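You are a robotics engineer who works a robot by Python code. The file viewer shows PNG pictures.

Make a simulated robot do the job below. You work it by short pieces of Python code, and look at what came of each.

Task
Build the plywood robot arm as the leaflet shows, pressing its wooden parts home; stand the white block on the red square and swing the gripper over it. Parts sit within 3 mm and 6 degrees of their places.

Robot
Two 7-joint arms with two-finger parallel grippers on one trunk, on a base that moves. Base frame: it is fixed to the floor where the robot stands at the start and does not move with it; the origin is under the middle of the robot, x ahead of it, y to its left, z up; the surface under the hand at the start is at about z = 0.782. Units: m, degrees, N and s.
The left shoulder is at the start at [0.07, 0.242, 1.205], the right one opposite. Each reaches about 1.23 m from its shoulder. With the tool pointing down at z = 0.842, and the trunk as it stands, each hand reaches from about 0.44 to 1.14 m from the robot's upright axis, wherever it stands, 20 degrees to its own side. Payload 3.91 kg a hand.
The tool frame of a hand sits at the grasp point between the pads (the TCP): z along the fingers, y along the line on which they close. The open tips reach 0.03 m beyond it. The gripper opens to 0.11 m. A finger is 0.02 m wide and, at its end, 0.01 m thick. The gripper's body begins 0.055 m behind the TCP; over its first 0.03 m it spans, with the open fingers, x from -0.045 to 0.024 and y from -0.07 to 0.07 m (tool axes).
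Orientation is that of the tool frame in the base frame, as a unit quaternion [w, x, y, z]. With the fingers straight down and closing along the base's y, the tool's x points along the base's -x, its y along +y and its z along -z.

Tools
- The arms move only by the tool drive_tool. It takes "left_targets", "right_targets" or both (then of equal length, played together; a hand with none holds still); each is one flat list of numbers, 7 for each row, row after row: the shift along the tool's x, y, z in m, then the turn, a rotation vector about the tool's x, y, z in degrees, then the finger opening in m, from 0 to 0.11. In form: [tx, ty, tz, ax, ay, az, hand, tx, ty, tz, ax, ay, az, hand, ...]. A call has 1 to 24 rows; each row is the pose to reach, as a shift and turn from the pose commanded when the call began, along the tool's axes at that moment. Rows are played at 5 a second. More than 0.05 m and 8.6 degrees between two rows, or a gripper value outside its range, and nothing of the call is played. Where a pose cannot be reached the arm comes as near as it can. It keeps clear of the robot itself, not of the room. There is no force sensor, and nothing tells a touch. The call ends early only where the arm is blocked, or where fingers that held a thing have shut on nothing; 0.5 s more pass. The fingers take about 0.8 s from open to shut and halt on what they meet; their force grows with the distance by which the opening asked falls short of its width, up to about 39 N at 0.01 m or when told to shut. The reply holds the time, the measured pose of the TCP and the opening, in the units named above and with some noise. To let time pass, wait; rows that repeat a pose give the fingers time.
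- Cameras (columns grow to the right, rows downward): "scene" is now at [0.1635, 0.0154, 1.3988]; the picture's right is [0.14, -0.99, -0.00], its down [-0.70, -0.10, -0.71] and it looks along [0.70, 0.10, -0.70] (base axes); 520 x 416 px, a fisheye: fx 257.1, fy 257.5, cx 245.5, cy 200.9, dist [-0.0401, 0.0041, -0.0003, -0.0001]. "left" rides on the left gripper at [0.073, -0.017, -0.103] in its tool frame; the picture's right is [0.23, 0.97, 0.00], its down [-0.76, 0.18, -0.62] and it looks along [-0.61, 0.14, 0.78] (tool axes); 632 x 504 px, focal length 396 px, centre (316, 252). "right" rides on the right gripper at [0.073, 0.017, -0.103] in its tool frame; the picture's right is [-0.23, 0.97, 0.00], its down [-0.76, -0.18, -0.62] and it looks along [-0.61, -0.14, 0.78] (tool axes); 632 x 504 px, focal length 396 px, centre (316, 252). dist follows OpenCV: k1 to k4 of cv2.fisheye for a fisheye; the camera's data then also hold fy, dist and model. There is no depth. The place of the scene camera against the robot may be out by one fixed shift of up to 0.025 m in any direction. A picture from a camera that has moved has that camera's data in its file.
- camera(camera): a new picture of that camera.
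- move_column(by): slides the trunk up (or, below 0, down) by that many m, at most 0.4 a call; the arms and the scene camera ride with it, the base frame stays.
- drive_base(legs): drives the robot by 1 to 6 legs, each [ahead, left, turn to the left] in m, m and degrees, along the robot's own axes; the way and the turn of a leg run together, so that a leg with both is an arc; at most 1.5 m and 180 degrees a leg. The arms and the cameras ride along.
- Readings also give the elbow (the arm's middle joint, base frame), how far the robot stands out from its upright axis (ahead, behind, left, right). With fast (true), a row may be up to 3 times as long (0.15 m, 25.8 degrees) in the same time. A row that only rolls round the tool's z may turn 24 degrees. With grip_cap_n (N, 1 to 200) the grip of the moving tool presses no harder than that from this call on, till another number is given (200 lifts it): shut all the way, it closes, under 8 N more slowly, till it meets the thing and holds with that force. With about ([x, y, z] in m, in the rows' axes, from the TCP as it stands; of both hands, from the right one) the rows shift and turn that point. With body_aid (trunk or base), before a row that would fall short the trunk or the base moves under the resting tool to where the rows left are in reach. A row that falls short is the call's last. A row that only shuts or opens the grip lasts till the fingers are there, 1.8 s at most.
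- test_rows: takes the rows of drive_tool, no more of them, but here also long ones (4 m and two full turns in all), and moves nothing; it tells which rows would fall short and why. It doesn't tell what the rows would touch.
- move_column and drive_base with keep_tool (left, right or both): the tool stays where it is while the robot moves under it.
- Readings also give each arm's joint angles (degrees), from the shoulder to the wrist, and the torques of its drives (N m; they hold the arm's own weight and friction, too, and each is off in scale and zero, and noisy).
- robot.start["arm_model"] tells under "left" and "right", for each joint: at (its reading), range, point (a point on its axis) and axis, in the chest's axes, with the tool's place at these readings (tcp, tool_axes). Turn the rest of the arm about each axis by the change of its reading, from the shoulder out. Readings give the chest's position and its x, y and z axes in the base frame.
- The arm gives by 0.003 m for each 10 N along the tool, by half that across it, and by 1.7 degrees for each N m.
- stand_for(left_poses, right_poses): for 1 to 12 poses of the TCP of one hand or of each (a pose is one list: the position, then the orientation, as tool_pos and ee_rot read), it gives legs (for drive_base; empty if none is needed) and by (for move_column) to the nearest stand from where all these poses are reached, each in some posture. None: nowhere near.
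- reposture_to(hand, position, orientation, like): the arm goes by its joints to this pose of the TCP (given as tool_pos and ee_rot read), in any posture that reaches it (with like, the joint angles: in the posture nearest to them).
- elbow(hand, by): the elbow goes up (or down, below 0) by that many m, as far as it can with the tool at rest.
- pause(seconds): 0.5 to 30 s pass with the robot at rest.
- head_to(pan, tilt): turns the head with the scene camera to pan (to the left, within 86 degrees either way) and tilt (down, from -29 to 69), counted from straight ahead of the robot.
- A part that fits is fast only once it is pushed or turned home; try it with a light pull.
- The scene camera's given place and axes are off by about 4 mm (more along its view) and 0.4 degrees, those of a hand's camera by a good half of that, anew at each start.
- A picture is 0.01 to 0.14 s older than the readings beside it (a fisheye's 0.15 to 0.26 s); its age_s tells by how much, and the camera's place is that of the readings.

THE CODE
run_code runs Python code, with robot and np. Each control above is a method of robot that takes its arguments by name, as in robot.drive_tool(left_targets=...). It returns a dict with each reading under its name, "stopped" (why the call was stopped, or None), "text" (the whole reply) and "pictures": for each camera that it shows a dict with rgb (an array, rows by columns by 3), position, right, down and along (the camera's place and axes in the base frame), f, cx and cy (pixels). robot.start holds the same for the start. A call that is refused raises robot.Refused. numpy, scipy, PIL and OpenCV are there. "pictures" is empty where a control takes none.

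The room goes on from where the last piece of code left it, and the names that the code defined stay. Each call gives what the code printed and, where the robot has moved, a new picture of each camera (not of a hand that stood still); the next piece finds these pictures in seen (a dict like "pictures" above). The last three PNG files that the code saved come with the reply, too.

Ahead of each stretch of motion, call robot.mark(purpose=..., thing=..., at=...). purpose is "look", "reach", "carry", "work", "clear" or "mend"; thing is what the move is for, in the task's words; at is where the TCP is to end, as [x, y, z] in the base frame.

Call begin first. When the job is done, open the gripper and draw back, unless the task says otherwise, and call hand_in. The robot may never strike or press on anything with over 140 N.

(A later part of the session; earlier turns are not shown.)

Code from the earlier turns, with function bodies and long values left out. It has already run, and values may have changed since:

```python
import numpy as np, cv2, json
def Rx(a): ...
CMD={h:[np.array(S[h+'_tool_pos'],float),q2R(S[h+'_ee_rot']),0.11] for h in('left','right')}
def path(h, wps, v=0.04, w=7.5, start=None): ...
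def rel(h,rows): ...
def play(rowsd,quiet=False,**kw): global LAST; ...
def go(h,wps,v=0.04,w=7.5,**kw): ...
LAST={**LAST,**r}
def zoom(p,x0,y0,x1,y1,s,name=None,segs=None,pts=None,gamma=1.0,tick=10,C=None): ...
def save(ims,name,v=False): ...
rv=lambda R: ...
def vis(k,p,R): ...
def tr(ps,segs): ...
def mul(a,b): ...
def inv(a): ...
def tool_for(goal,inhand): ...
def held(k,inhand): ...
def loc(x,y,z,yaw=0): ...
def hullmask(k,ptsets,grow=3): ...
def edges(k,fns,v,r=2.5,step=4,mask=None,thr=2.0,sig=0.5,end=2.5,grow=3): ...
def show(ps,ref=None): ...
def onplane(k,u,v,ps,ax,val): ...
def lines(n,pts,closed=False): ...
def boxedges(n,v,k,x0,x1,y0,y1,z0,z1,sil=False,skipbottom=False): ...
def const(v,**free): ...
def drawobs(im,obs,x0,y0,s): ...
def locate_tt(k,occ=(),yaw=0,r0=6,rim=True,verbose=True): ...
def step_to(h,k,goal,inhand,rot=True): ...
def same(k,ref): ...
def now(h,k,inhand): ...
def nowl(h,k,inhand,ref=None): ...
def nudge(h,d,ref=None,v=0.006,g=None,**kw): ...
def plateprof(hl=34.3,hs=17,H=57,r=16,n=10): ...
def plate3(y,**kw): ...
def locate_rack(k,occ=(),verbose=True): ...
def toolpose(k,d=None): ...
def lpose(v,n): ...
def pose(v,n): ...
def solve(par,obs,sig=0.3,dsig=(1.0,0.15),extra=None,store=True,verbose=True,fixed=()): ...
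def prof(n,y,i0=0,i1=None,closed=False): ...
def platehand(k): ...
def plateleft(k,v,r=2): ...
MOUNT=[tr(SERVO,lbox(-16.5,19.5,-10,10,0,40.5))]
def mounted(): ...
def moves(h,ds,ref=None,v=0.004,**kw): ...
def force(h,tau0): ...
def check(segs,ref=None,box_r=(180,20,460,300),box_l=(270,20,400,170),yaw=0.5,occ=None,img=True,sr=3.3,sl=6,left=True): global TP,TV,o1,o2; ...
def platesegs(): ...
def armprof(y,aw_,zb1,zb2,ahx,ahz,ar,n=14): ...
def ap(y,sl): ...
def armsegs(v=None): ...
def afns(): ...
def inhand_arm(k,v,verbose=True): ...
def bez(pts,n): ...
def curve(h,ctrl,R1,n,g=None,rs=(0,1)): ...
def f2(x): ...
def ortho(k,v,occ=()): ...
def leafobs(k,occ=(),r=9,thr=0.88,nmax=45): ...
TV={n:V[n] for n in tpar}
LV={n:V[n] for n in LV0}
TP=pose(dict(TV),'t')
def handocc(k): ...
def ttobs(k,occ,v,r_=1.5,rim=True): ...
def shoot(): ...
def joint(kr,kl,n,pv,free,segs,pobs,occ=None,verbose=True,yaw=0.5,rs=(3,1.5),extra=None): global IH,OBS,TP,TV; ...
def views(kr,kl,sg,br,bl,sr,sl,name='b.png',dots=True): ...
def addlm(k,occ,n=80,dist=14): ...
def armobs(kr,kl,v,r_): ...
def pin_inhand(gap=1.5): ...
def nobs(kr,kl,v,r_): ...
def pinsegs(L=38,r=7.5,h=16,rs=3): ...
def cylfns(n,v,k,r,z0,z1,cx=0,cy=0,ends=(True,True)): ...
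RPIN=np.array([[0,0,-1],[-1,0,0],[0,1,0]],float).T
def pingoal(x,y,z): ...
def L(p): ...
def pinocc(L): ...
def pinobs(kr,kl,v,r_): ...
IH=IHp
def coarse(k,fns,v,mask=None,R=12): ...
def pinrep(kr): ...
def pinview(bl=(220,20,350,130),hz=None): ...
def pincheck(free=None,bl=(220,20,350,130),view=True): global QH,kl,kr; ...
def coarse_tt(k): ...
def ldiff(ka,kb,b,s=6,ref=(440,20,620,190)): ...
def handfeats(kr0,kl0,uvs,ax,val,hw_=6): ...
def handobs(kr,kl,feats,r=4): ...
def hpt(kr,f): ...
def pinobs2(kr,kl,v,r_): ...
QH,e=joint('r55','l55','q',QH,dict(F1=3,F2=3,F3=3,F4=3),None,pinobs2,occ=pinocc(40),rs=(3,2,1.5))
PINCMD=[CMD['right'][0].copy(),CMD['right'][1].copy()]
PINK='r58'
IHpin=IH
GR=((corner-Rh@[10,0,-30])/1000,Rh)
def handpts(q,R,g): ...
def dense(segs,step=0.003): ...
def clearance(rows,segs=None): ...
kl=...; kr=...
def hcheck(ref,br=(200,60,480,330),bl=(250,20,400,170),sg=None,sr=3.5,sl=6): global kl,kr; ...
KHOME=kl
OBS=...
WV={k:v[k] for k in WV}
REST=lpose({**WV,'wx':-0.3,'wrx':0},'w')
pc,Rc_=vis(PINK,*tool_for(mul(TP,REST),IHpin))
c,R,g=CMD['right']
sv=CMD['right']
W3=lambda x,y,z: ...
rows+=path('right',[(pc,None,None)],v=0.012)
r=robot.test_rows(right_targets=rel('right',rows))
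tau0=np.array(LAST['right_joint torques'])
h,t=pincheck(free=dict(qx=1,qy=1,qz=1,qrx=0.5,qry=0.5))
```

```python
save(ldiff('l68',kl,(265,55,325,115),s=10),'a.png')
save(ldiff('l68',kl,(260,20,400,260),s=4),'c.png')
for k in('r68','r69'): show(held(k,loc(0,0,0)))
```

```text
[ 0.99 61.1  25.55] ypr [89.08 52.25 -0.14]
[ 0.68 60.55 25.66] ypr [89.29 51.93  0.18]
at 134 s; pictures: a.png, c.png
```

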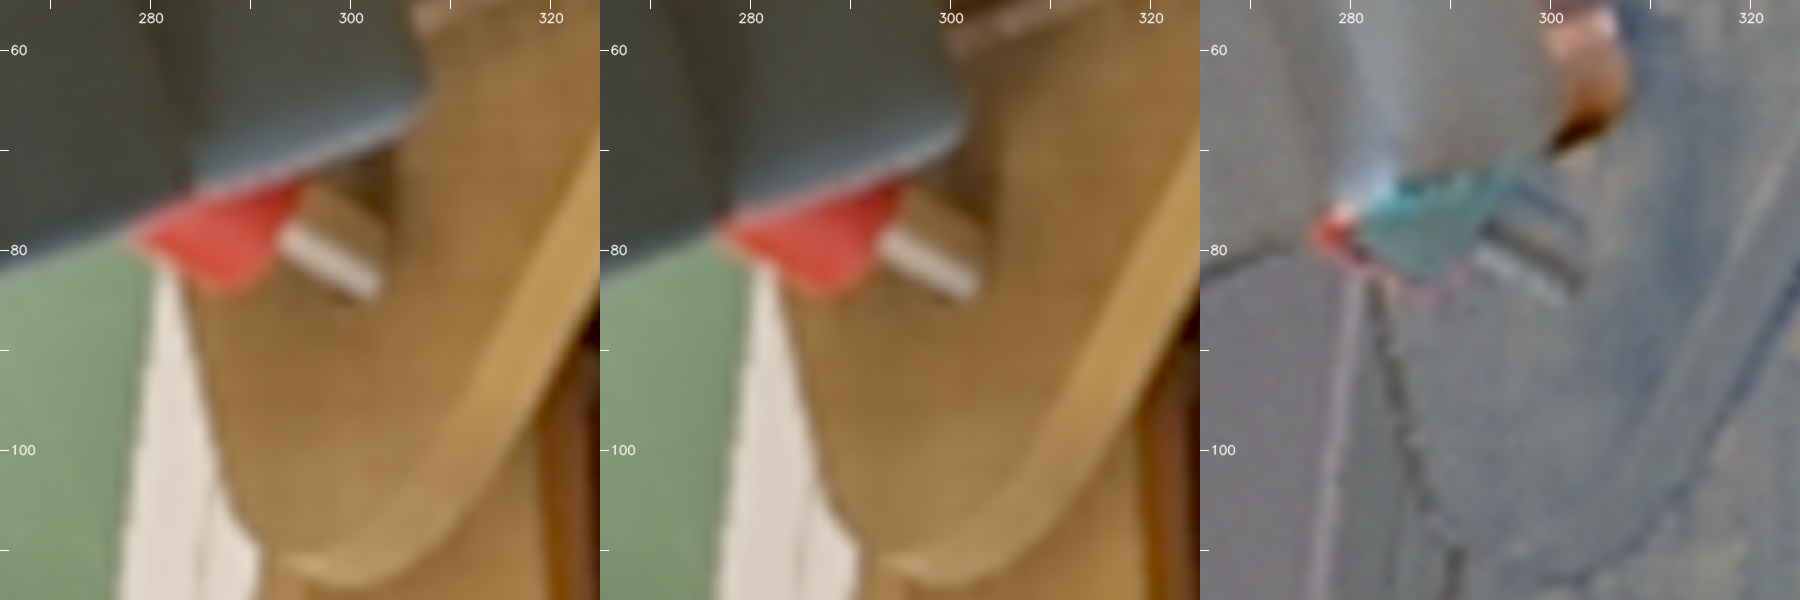

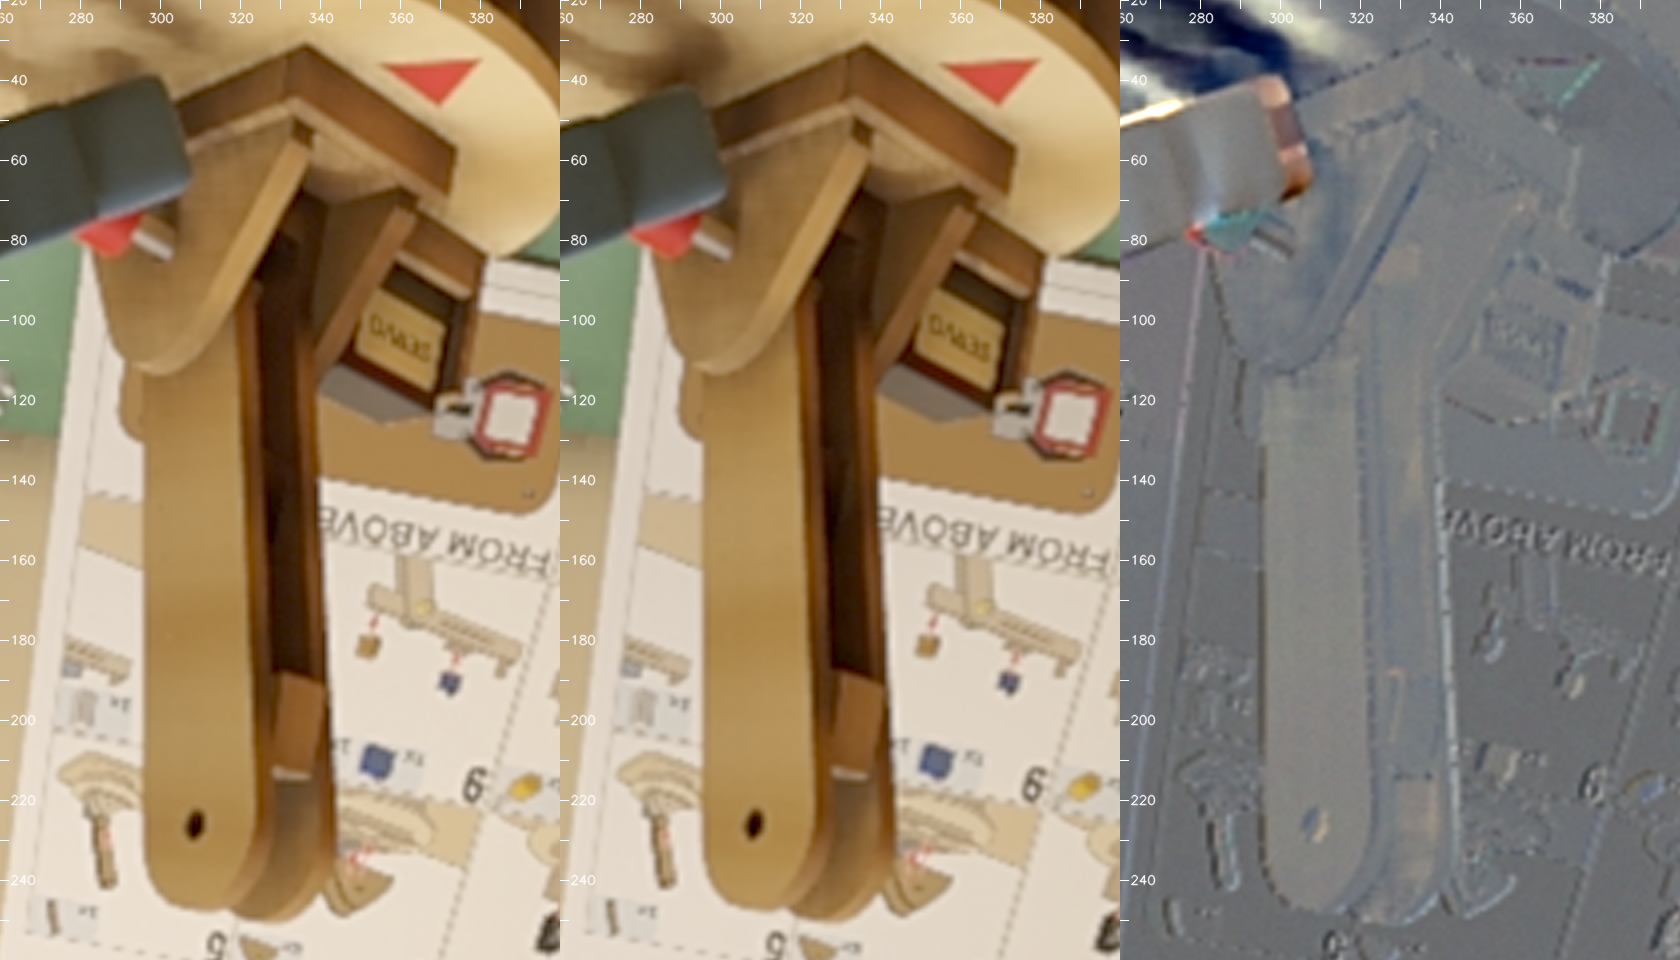

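```python
def turnabout(h,pivot,Q,d):
    c,R,g=CMD[h]; return (pivot+Q@(c-pivot)+TP[1]@np.array(d,float)/1000,Q@R,None)
Q=TP[1]@Rx(1.2)@TP[1].T
print('tip dir after',Rx(1.2)@[0,-1,0])
w=turnabout('right',held(kr,IH)[0],Q,(0,-1.5,0))
robot.mark(purpose='work',thing='red pin (push through the plates)',at=[float(x) for x in w[0]+TP[1]@[0,-0.011,0]])
go('right',[w,(w[0]+TP[1]@[0,-0.0025,0],None,None)],v=0.002)
force('right',tau0)
h,t=pincheck(free=dict(qx=0.4,qy=0.2,qz=0.4,qrx=0.3,qry=0.3)); print(QH); show(held(kr,loc(0,0,0)))
save(ldiff('l69',kl,(265,30,385,130),s=5),'a.png')
```

```text
tip dir after [ 0.     -0.9998 -0.0209]
right pos [0.6268 0.3132 0.8728] err mm [ 1.4  1.5 -1. ] rot err [-0.08 -0.02 -0.12] grip 0.015 
   q [60.1, 29.6, -102.1, 107.3, 1.9, -68.1, -86.8] tau [42.92, -2.96, 15.11, 11.78, -1.01, -0.58, 0.71] t 135.4
force by hand (turntable axes) [-0.1 -2.2 -0.9]
[-0.43 27.64 18.79] ypr [94.67 88.99  4.34]
tyaw 152.25 [-0.39  1.14  1.1   0.2  -0.15  0.03]
head [-0.43 27.64 18.79] tip [ -0.2  -12.44  18.08] axis tilt x,z deg [-0.32  1.01]
{'qx': -12.649866455066718, 'qy': 0.1655406028672126, 'qz': -27.901186846854127, 'qyaw': 0.0, 'qrx': -1.0256210489282218, 'qry': -2.042613746604052, 'qr': 7.8, 'qh': 15.217670754097059, 'qL': 40.0848660954037, 'qs': 2.9759869886035606, 'Hx': 0.022058496037864993, 'Hz': 17.95960027115549, 'Hr': 3.2809345210577012, 'F1': 8.725412891092539, 'F2': 8.335425283445888, 'F3': -10.863123584984208, 'F4': -29.116874666354622}
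[ 0.11 57.28 26.5 ] ypr [89.42 51.03  0.15]
at 135 s; pictures: scene, right, b.png, a.png
```

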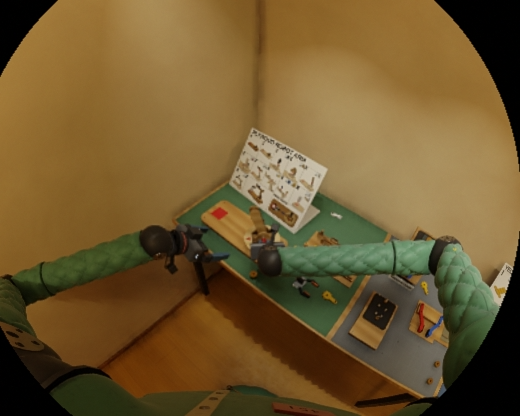

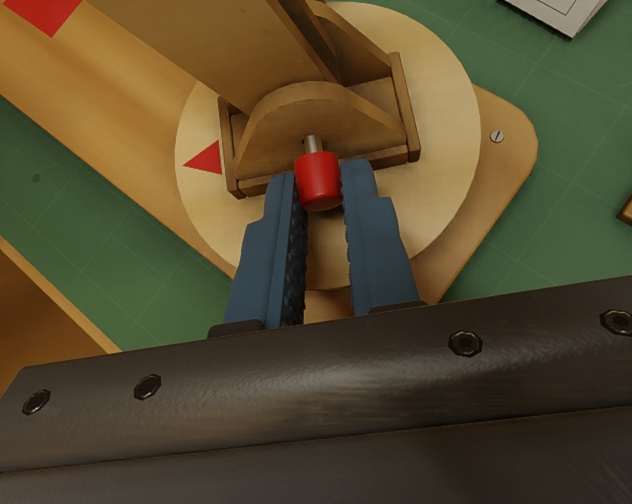

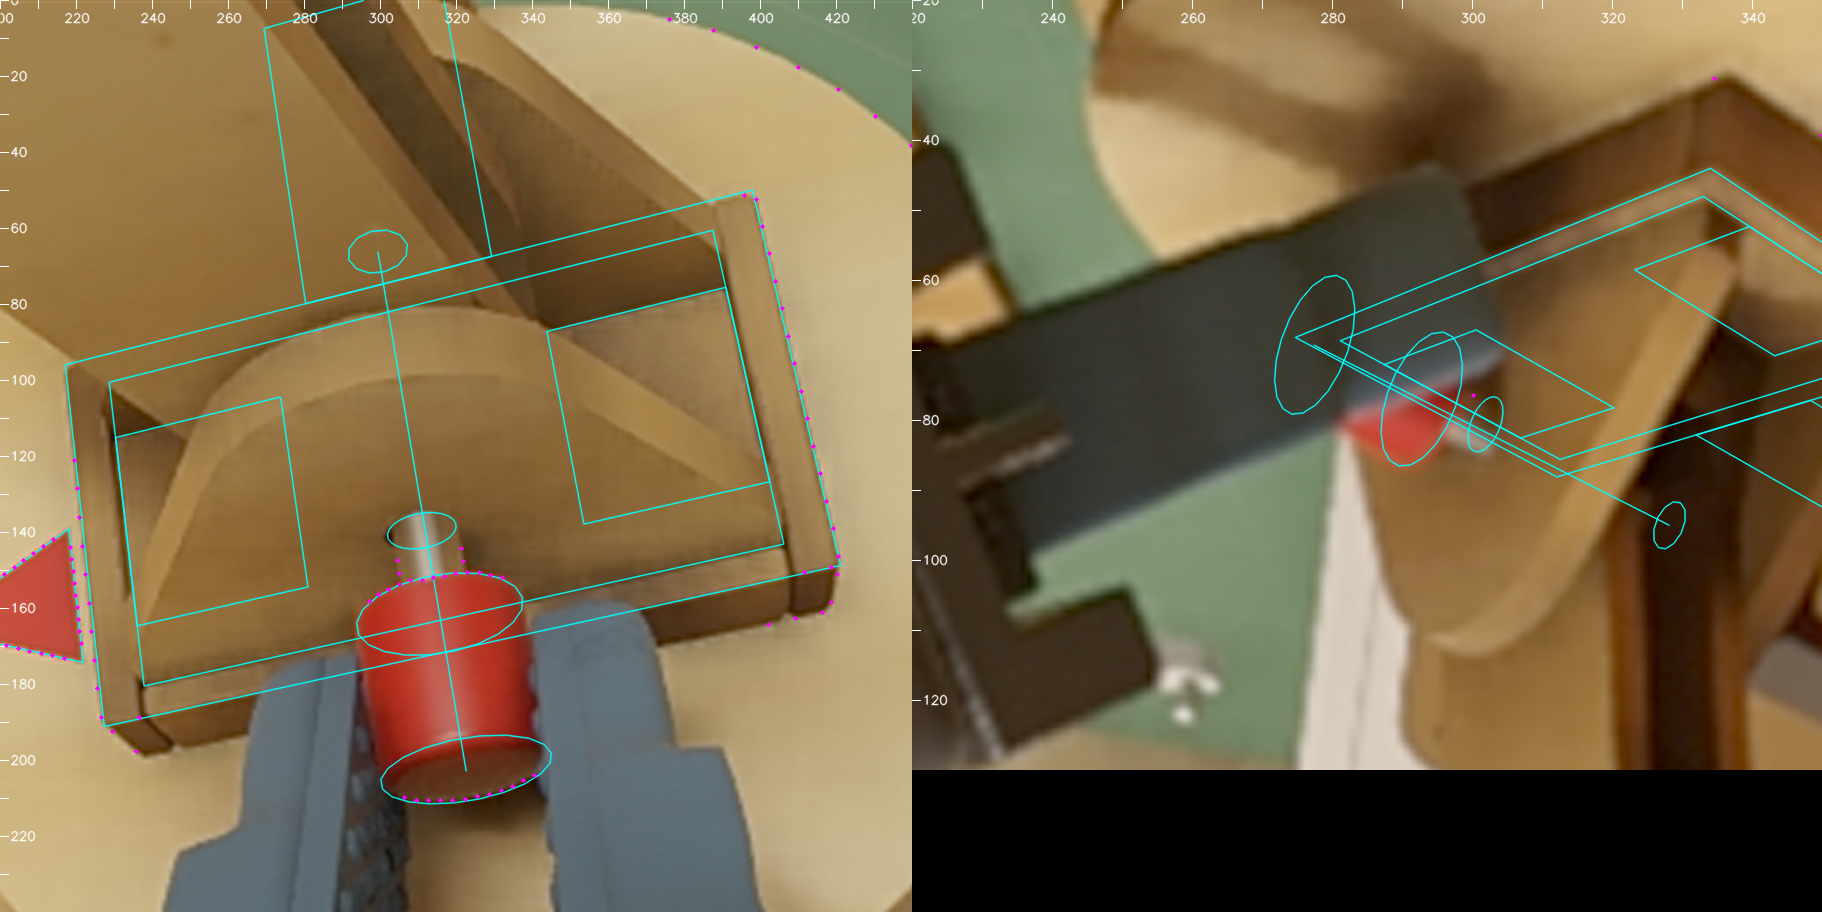

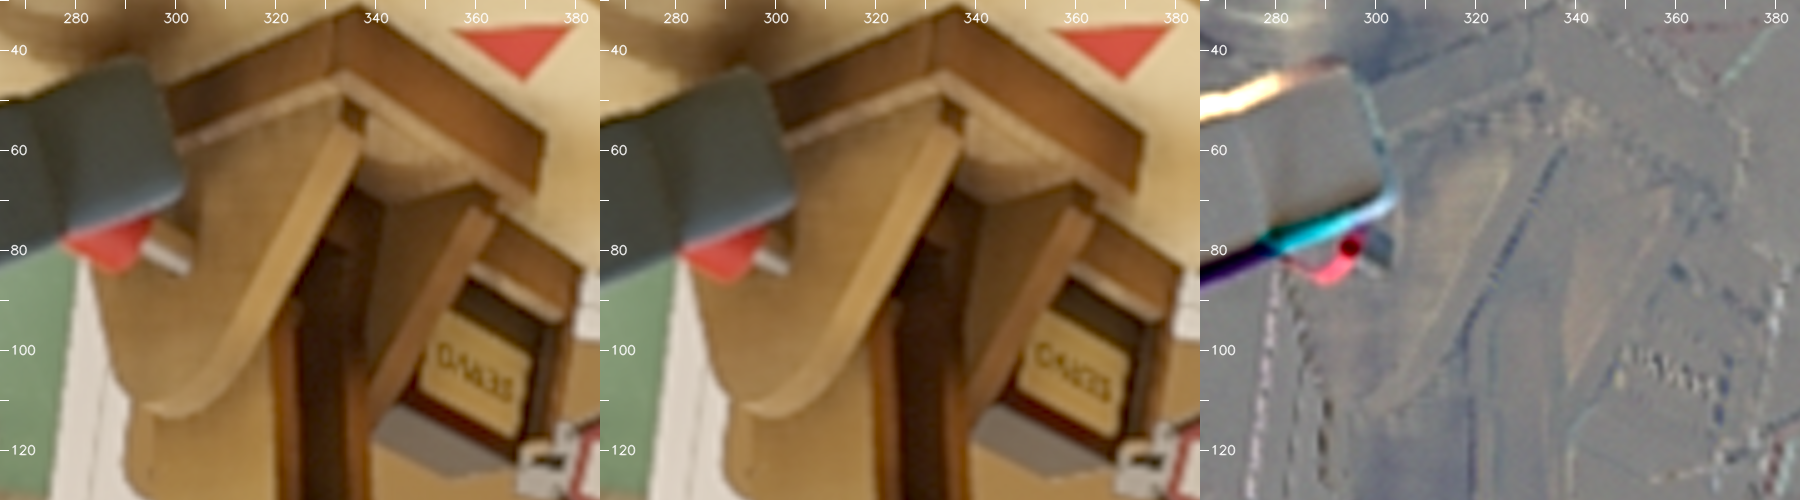

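```python
hp=h.copy(); kp=kl
moves('right',[(0.2,-1.0,-0.1)],v=0.002)
force('right',tau0)
h,t=pincheck(free=dict(qx=0.4,qy=0.2,qz=0.4,qrx=0.3,qry=0.3),view=False); print({k:round(QH[k],2) for k in('qx','qy','qz','qrx','qry')}); show(held(kr,loc(0,0,0))); print('advanced',np.round(h-hp,2))
save(ldiff(kp,kl,(265,30,385,130),s=5),'a.png')
```

```text
right pos [0.6271 0.3127 0.8723] err mm [ 1.4 -0.  -1.4] rot err [-0.01 -0.04  0.07] grip 0.015 
   q [60.2, 29.6, -102.1, 107.2, 2.0, -68.0, -86.9] tau [43.32, -2.8, 15.79, 11.59, -0.98, -0.72, 0.65] t 135.8
force by hand (turntable axes) [-0.8 -2.2 -0.4]
[-0.52 26.81 19.02] ypr [93.96 88.98  3.61]
tyaw 152.26 [ 0.1  -0.37 -0.03  0.21 -0.22  0.03]
head [-0.52 26.81 19.02] tip [ -0.27 -13.26  18.31] axis tilt x,z deg [-0.35  1.02]
{'qx': -12.71, 'qy': 0.15, 'qz': -27.8, 'qrx': -1.06, 'qry': -2.0}
[ 0.   56.41 26.65] ypr [89.4  50.99  0.13]
advanced [-0.09 -0.82  0.24]
at 136 s; pictures: scene, a.png
```

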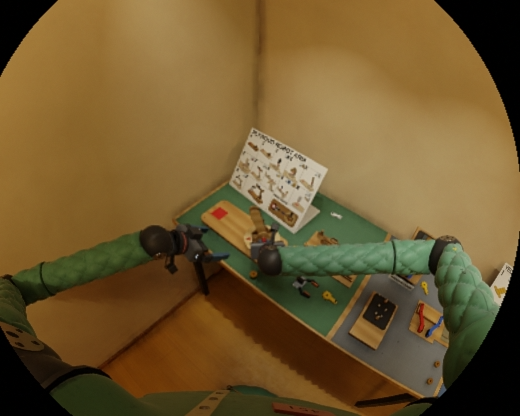

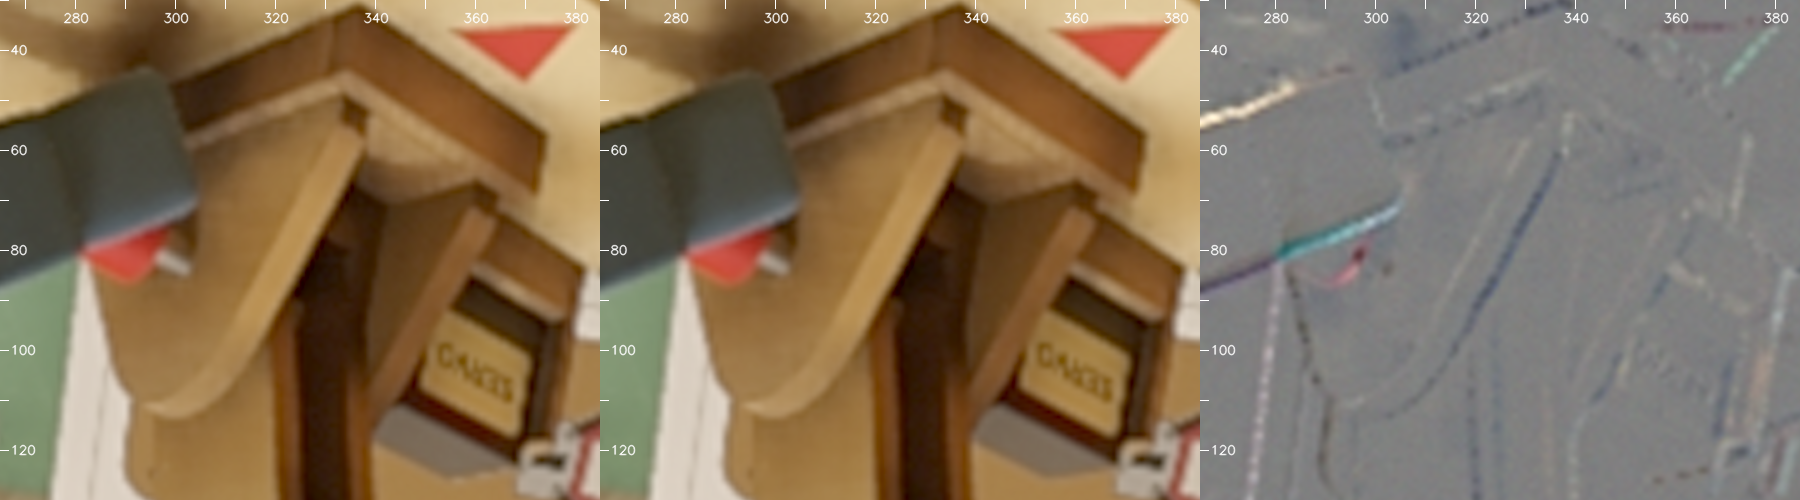

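```python
def pinstep(d,v=0.002,box=(265,30,385,130),view=False):
    global h,t
    hp=h.copy(); kp=kl
    moves('right',d,v=v); f=force('right',tau0)
    h,t=pincheck(free=dict(qx=0.3,qy=0.1,qz=0.3,qrx=0.2,qry=0.2),view=view); print({k:round(QH[k],2) for k in('qx','qy','qz','qrx','qry')}); show(held(kr,loc(0,0,0))); print('advanced',np.round(h-hp,2))
    save(ldiff(kp,kl,box,s=5),'a.png')
pinstep([(0.2,-1.5,-0.3)])
```

```text
right pos [0.627  0.3131 0.8735] err mm [ 0.8 -1.   0.1] rot err [-0.01 -0.04  0.07] grip 0.015 
   q [60.2, 29.5, -102.1, 107.1, 2.0, -68.1, -86.8] tau [43.4, -2.7, 15.85, 13.52, -0.96, -0.33, 0.6] t 136.5
force by hand (turntable axes) [ 0.7 -0.3  0.9]
[-0.19 25.01 18.97] ypr [94.02 88.98  3.76]
tyaw 152.25 [-0.18  1.39  0.21  0.18 -0.21  0.07]
head [-0.19 25.01 18.97] tip [ -0.01 -15.06  18.26] axis tilt x,z deg [-0.26  1.02]
{'qx': -12.79, 'qy': 0.21, 'qz': -27.66, 'qrx': -1.08, 'qry': -2.06}
[ 0.45 54.56 26.42] ypr [89.29 51.04  0.14]
advanced [ 0.33 -1.8  -0.05]
at 136 s; pictures: scene, a.png
```

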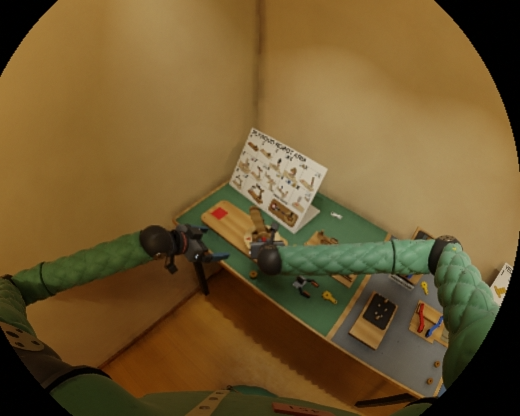

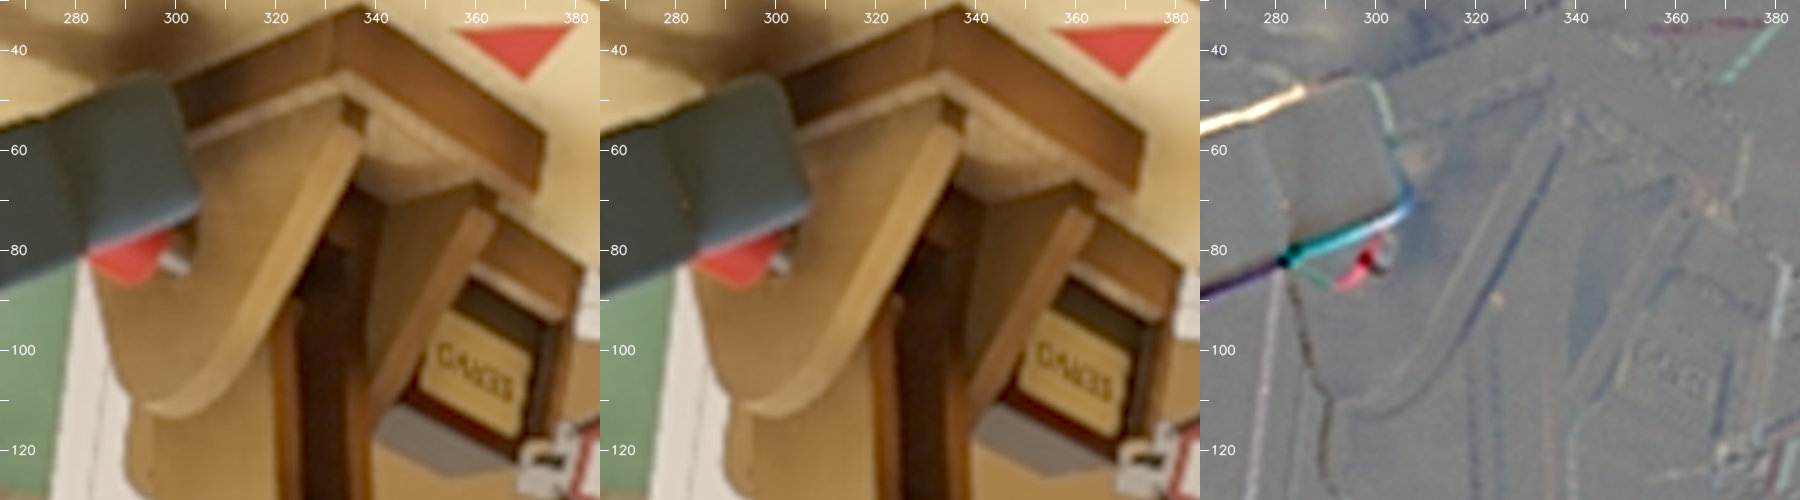

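```python
pinstep([(0.1,-5.8,-0.4)],view=True)
```

```text
right pos [0.6294 0.3192 0.8718] err mm [ 0.6 -0.1 -1.2] rot err [-0.01 -0.04  0.07] grip 0.0149 
   q [60.2, 29.2, -101.9, 106.4, 2.2, -67.7, -86.9] tau [42.66, -4.07, 15.6, 12.24, -0.8, -0.3, 0.57] t 137.4
force by hand (turntable axes) [ 1.3 -2.1 -1.4]
[-0.08 20.71 19.01] ypr [95.12 88.96  4.8 ]
tyaw 152.22 [-0.81 -1.31  1.29  0.21 -0.16  0.06]
head [-0.08 20.71 19.01] tip [  0.14 -19.37  18.28] axis tilt x,z deg [-0.32  1.04]
{'qx': -12.81, 'qy': 0.23, 'qz': -27.6, 'qrx': -1.08, 'qry': -2.08}
[ 0.56 50.23 26.39] ypr [89.37 51.05  0.17]
advanced [ 0.11 -4.3   0.03]
at 137 s; pictures: scene, right, b.png, a.png
```

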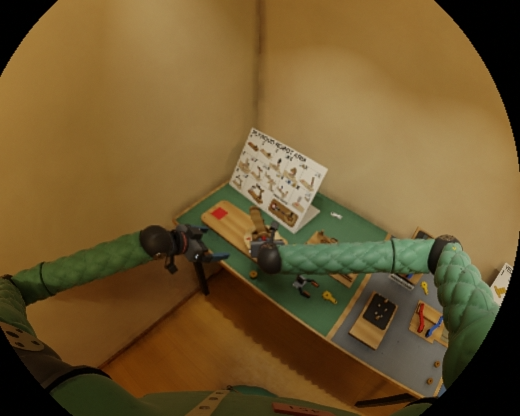

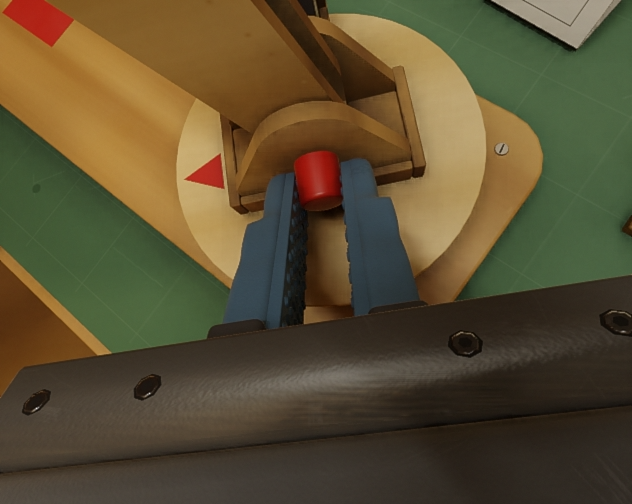

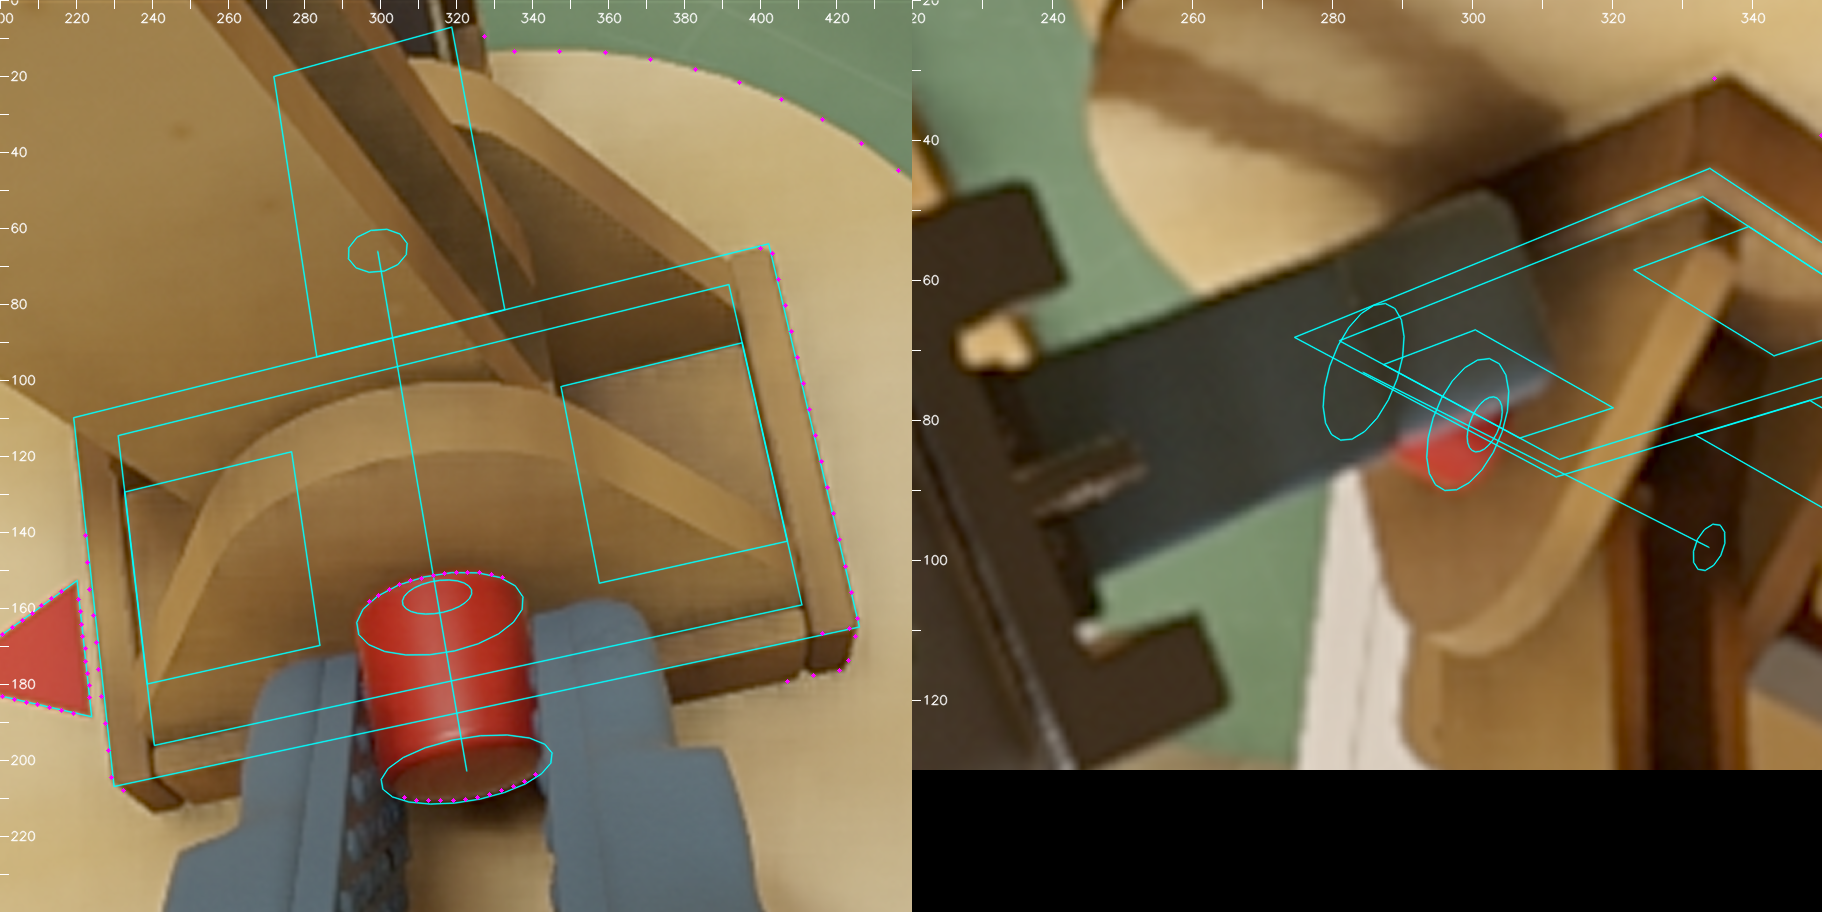

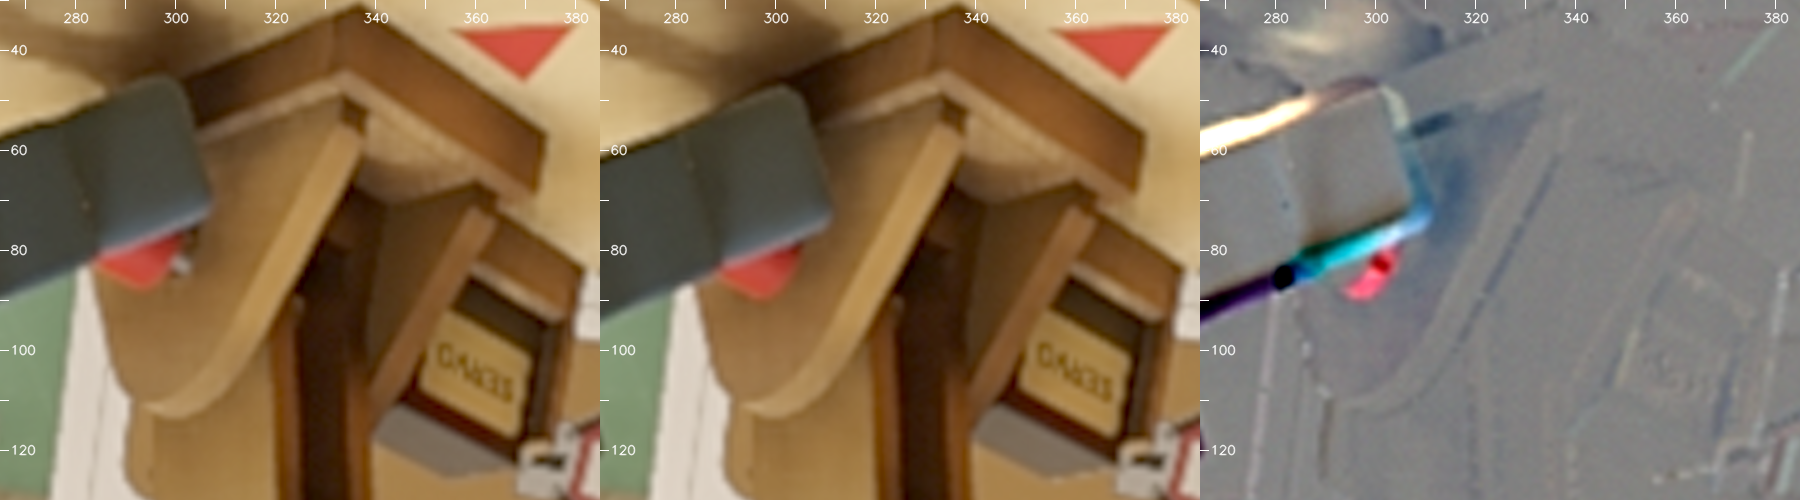

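```python
pinstep([(0,-2.2,-0.2)],v=0.0012)
```

```text
right pos [0.6275 0.3196 0.8723] err mm [-2.3 -1.7 -0.5] rot err [-0.03 -0.11 -0.14] grip 0.015 
   q [60.3, 29.1, -101.9, 106.2, 2.3, -67.7, -87.0] tau [44.3, -3.77, 16.1, 11.97, -1.18, -0.17, 0.78] t 138.0
force by hand (turntable axes) [ 1.8 -4.2 -0.9]
[ 0.32 19.38 18.93] ypr [96.15 89.01  5.95]
tyaw 152.22 [-1.18 -0.69 -0.24  0.2  -0.13  0.05]
head [ 0.32 19.38 18.93] tip [  0.45 -20.7   18.23] axis tilt x,z deg [-0.2   0.99]
{'qx': -12.77, 'qy': 0.21, 'qz': -27.67, 'qrx': -1.03, 'qry': -2.06}
[ 0.97 48.92 26.38] ypr [89.32 51.08  0.19]
advanced [ 0.4  -1.33 -0.08]
at 138 s; pictures: scene, a.png
```

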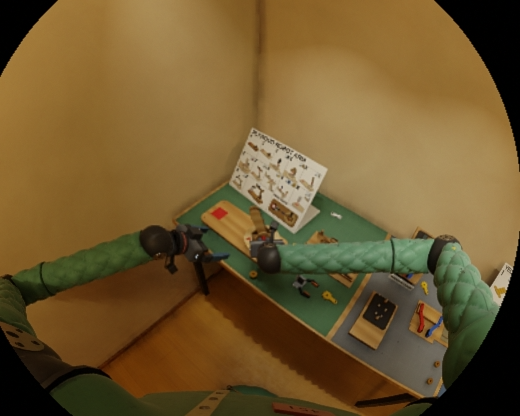

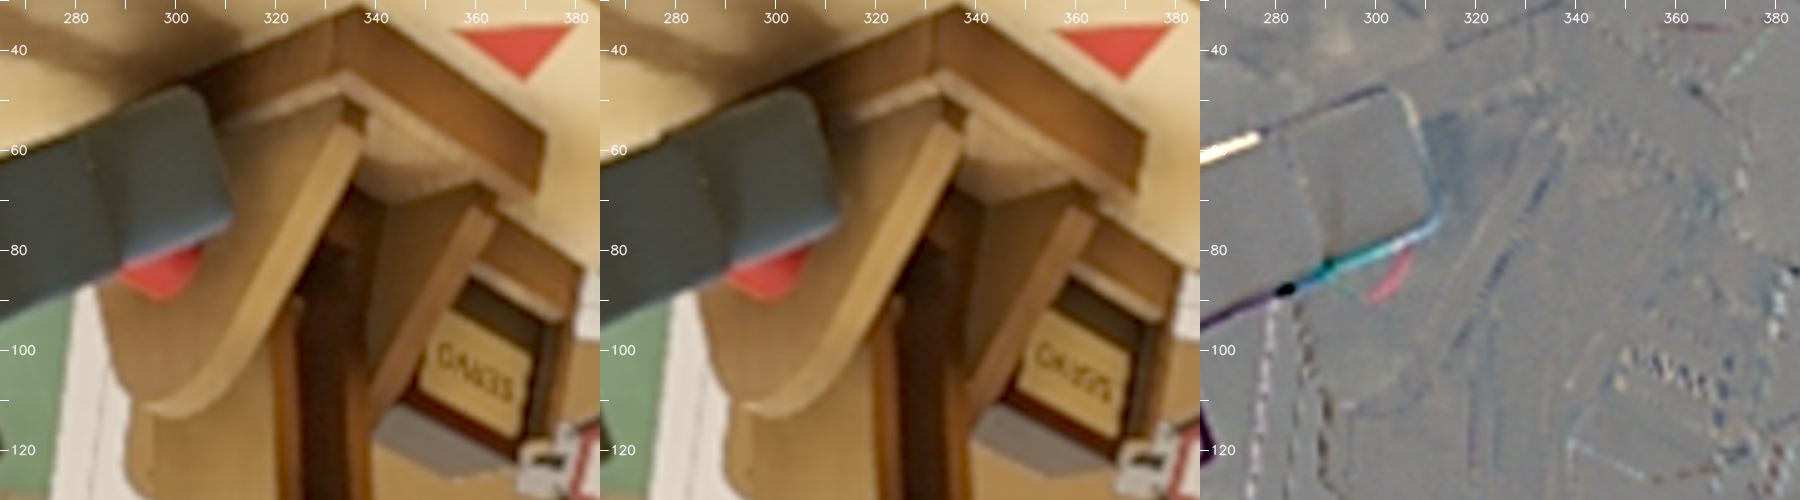

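```python
c,R,_=CMD['right']; c1=c+TP[1]@np.array([-0.2,1.3,0])/1000
back=c1+TP[1]@[0,.02,.025]
robot.mark(purpose='clear',thing='red pin',at=[float(x) for x in back])
play({'right':[(c1,R,0.0),(c1,R,0.03)]+path('right',[(back,R,0.03)],v=0.016,start=(c1,R,0.03))},grip_cap_n=200)
MOUNT.append(tr((np.array([0,18.5,18.2])/1000,RPIN),pinsegs(40,7.8,15.2)))
kp=kl
e=hcheck(GR,br=(180,0,460,280),bl=(240,20,400,170),sg=tr(TP,MOUNT[-1]))
save(ldiff(KHOME,kl,(260,20,400,260),s=4),'a.png')
```

```text
right pos [0.6208 0.3016 0.8986] err mm [ 0.7 -0.7  0.8] rot err [-0.17 -0.08 -0.16] grip 0.0301 
   q [61.1, 30.6, -101.5, 110.8, 3.1, -70.6, -87.5] tau [41.22, -3.9, 14.43, 11.94, -1.05, -0.51, 0.58] t 139.5
[-0.92 67.63 52.07] ypr [89.29 50.99  0.19]
hand off by [37.23 82.93 16.8 ] [-54.5   55.49  76.59] tyaw 152.22 [-0.15  1.13  0.01  0.15 -0.21 -0.04]
at 140 s; pictures: scene, right, b.png, a.png
```

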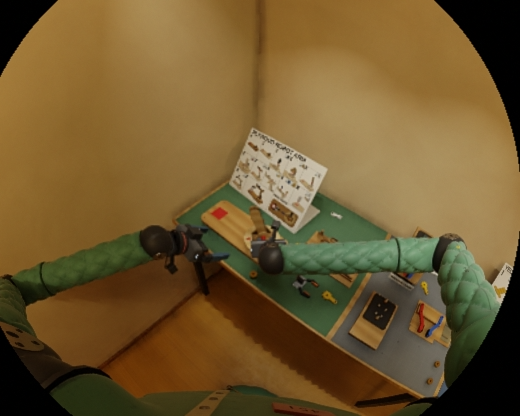

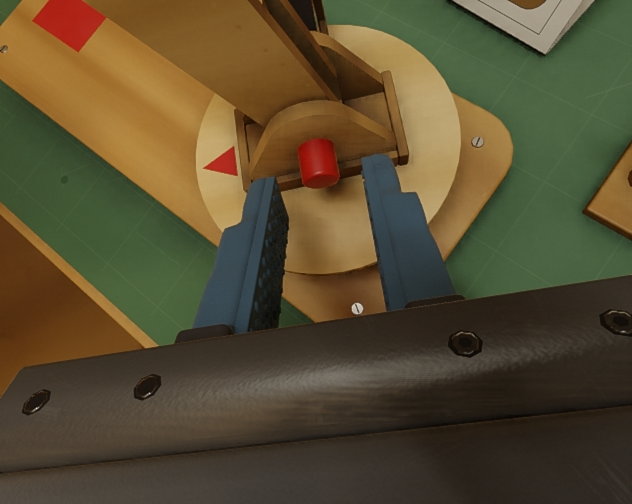

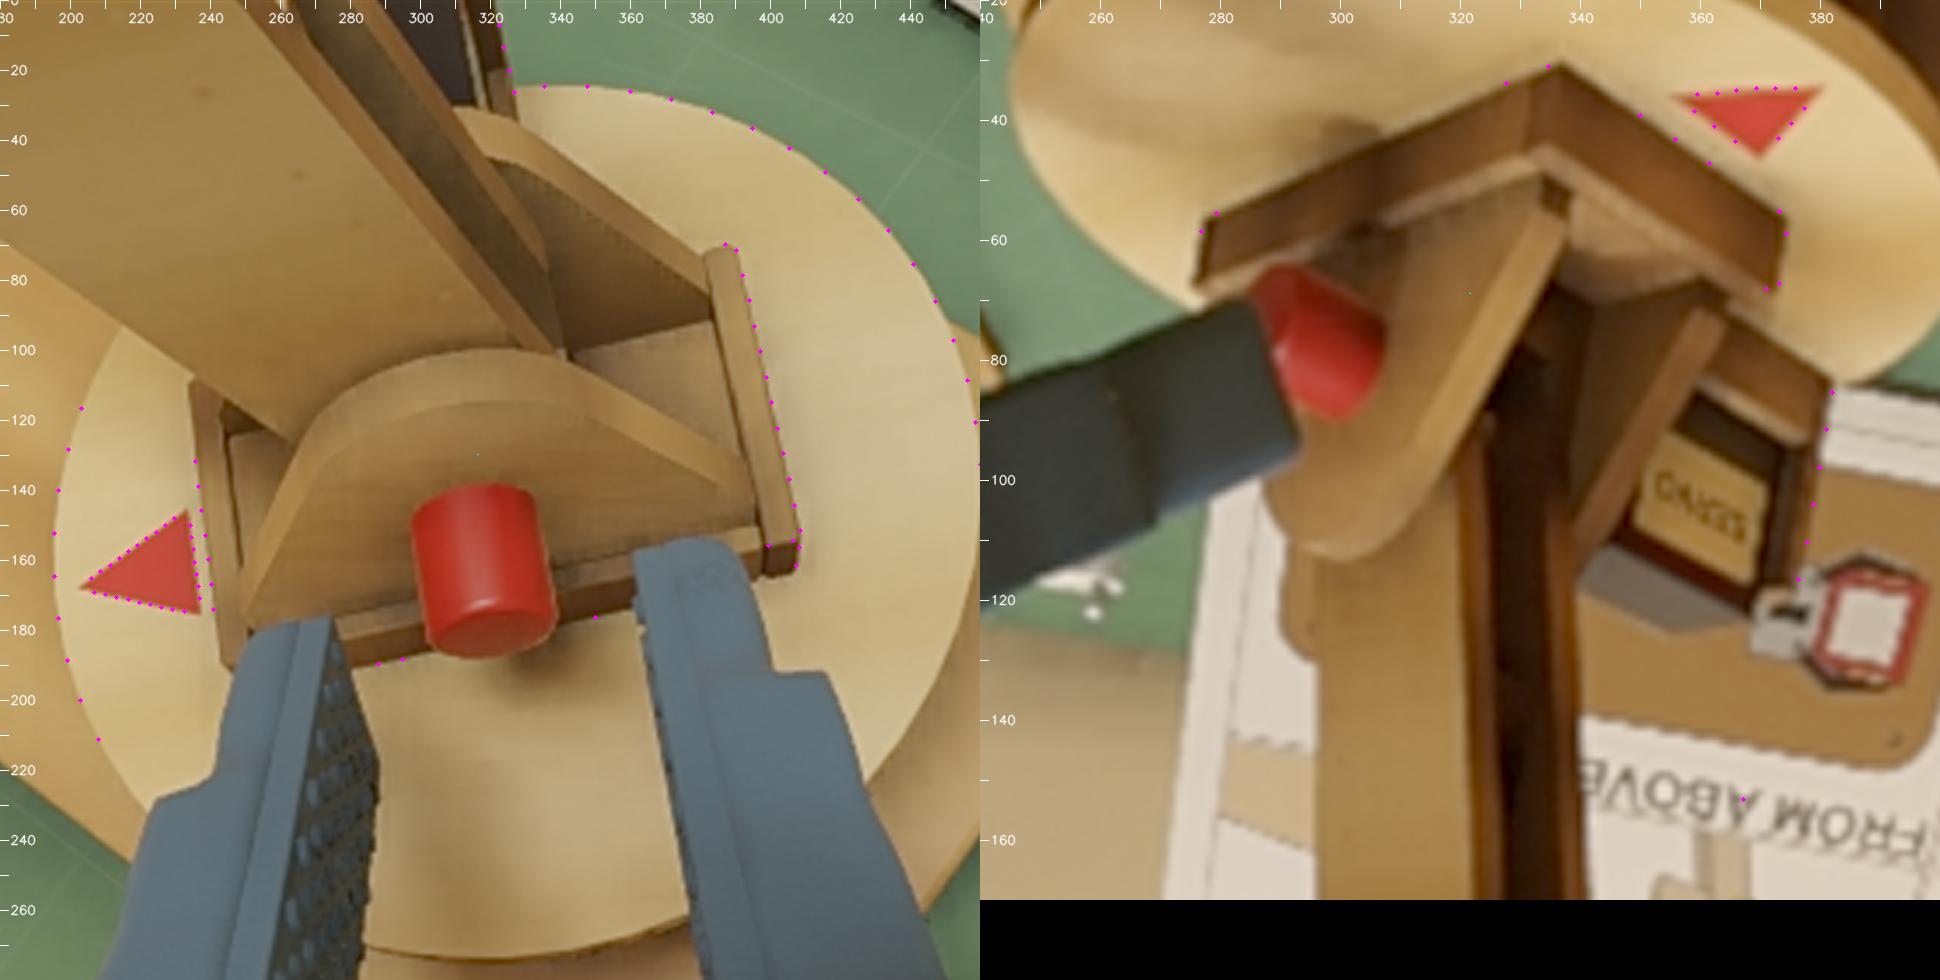

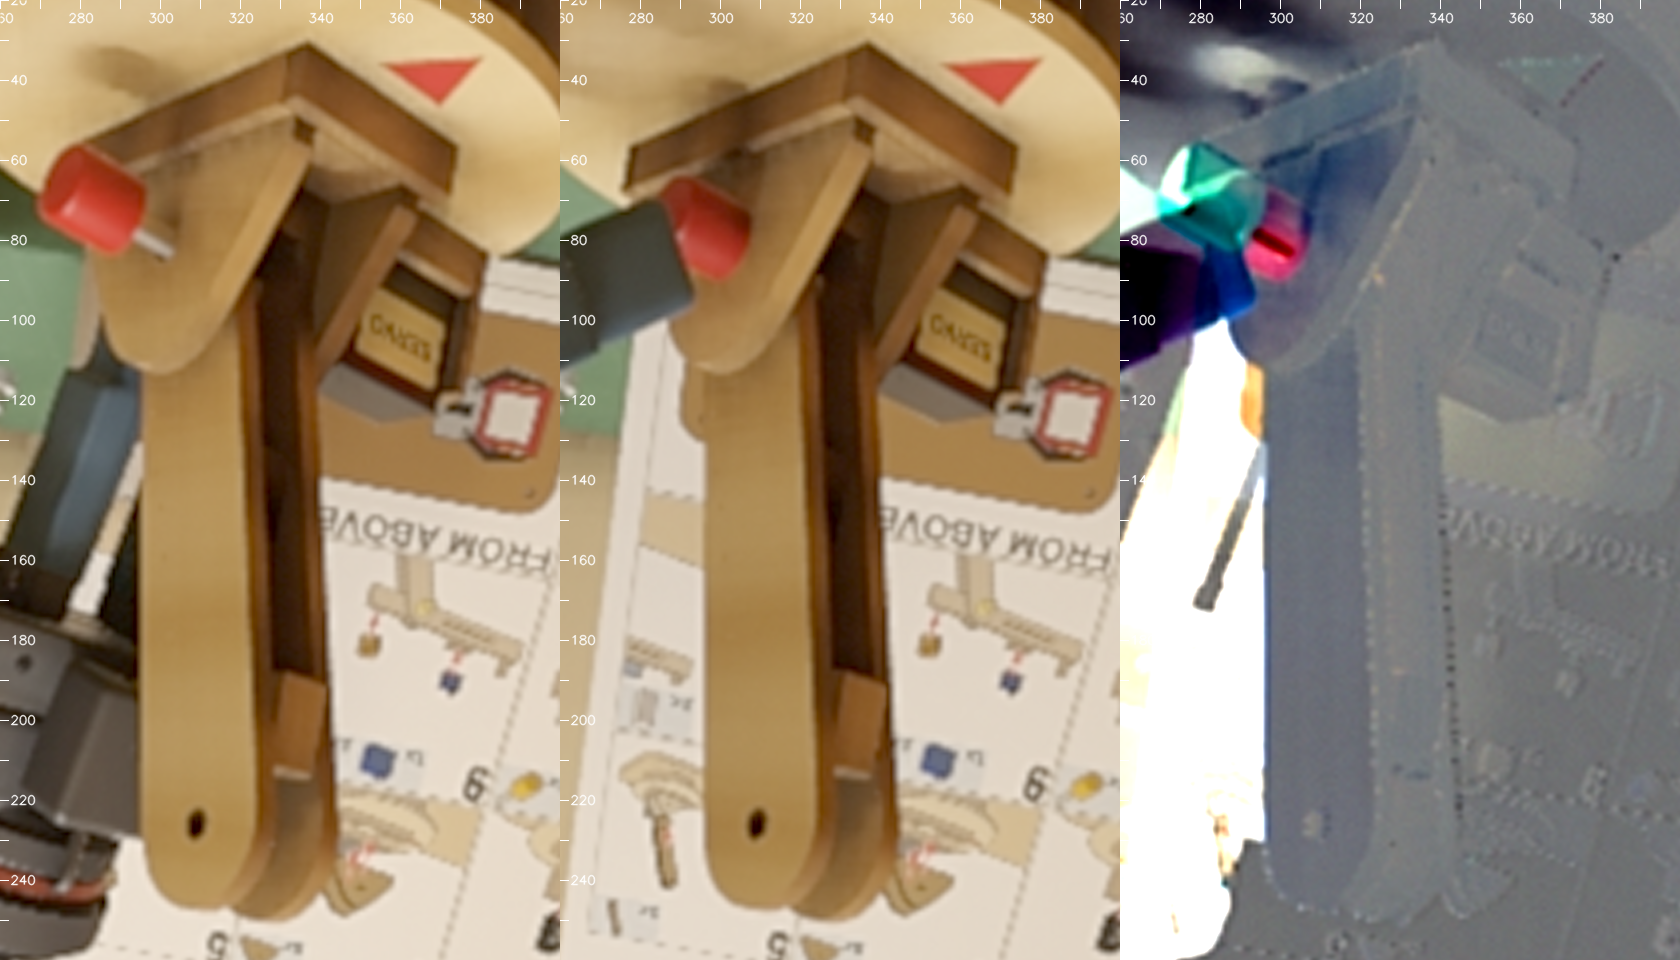

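```python
def restpin(x,y,z,ks,verbose=True):
    global OBS
    WV=dict(wx=x,wy=y,wz=z,wyaw=0,wrx=0,wry=0,qr=7.9,qh=15.15,qs=3.0); v={**TV,**LV,**WV}; base=list(OBS)
    for r_ in(3,1.5):
        o=[]
        for k in ks: o+=edges(k,cylfns('w',v,k,'qr',0,'qh'),dict(v),r=r_,step=3,thr=8,sig=0.3,end=3,mask=hullmask(k,handocc(kr)) if k[0]=='l' else None)
        OBS=base+o
        v=solve({**const(TV,tyaw=0.2),**const(LV),**const(WV,wx=0.3,wy=2,wz=0.2,wrx=0.5,wry=0.5)},OBS,verbose=verbose and r_<2)
    return v
v=restpin(0,18.5,18.0,(kr,kl))
for i,ks in enumerate((('r14','r15','r16'),('r17','r18','r26'),('r33','r34','r35'))):
    save([zoom(k,0,0,632,400,1,gamma=0.6) for k in ks],'abc'[i]+'.png')
```

```text
tyaw=152.22±0.07, wx=0.37±0.09, wy=18.78±0.11, wz=18.15±0.16, wrx=-0.38±0.39, wry=-0.08±0.39 | n 230 rms px 0.27
   l75 [-0.45 -0.43  1.72 -0.08  0.07  0.15]
   r75 [-0.12  1.13 -0.03  0.15 -0.2  -0.03]
at 140 s; pictures: a.png, b.png, c.png
```

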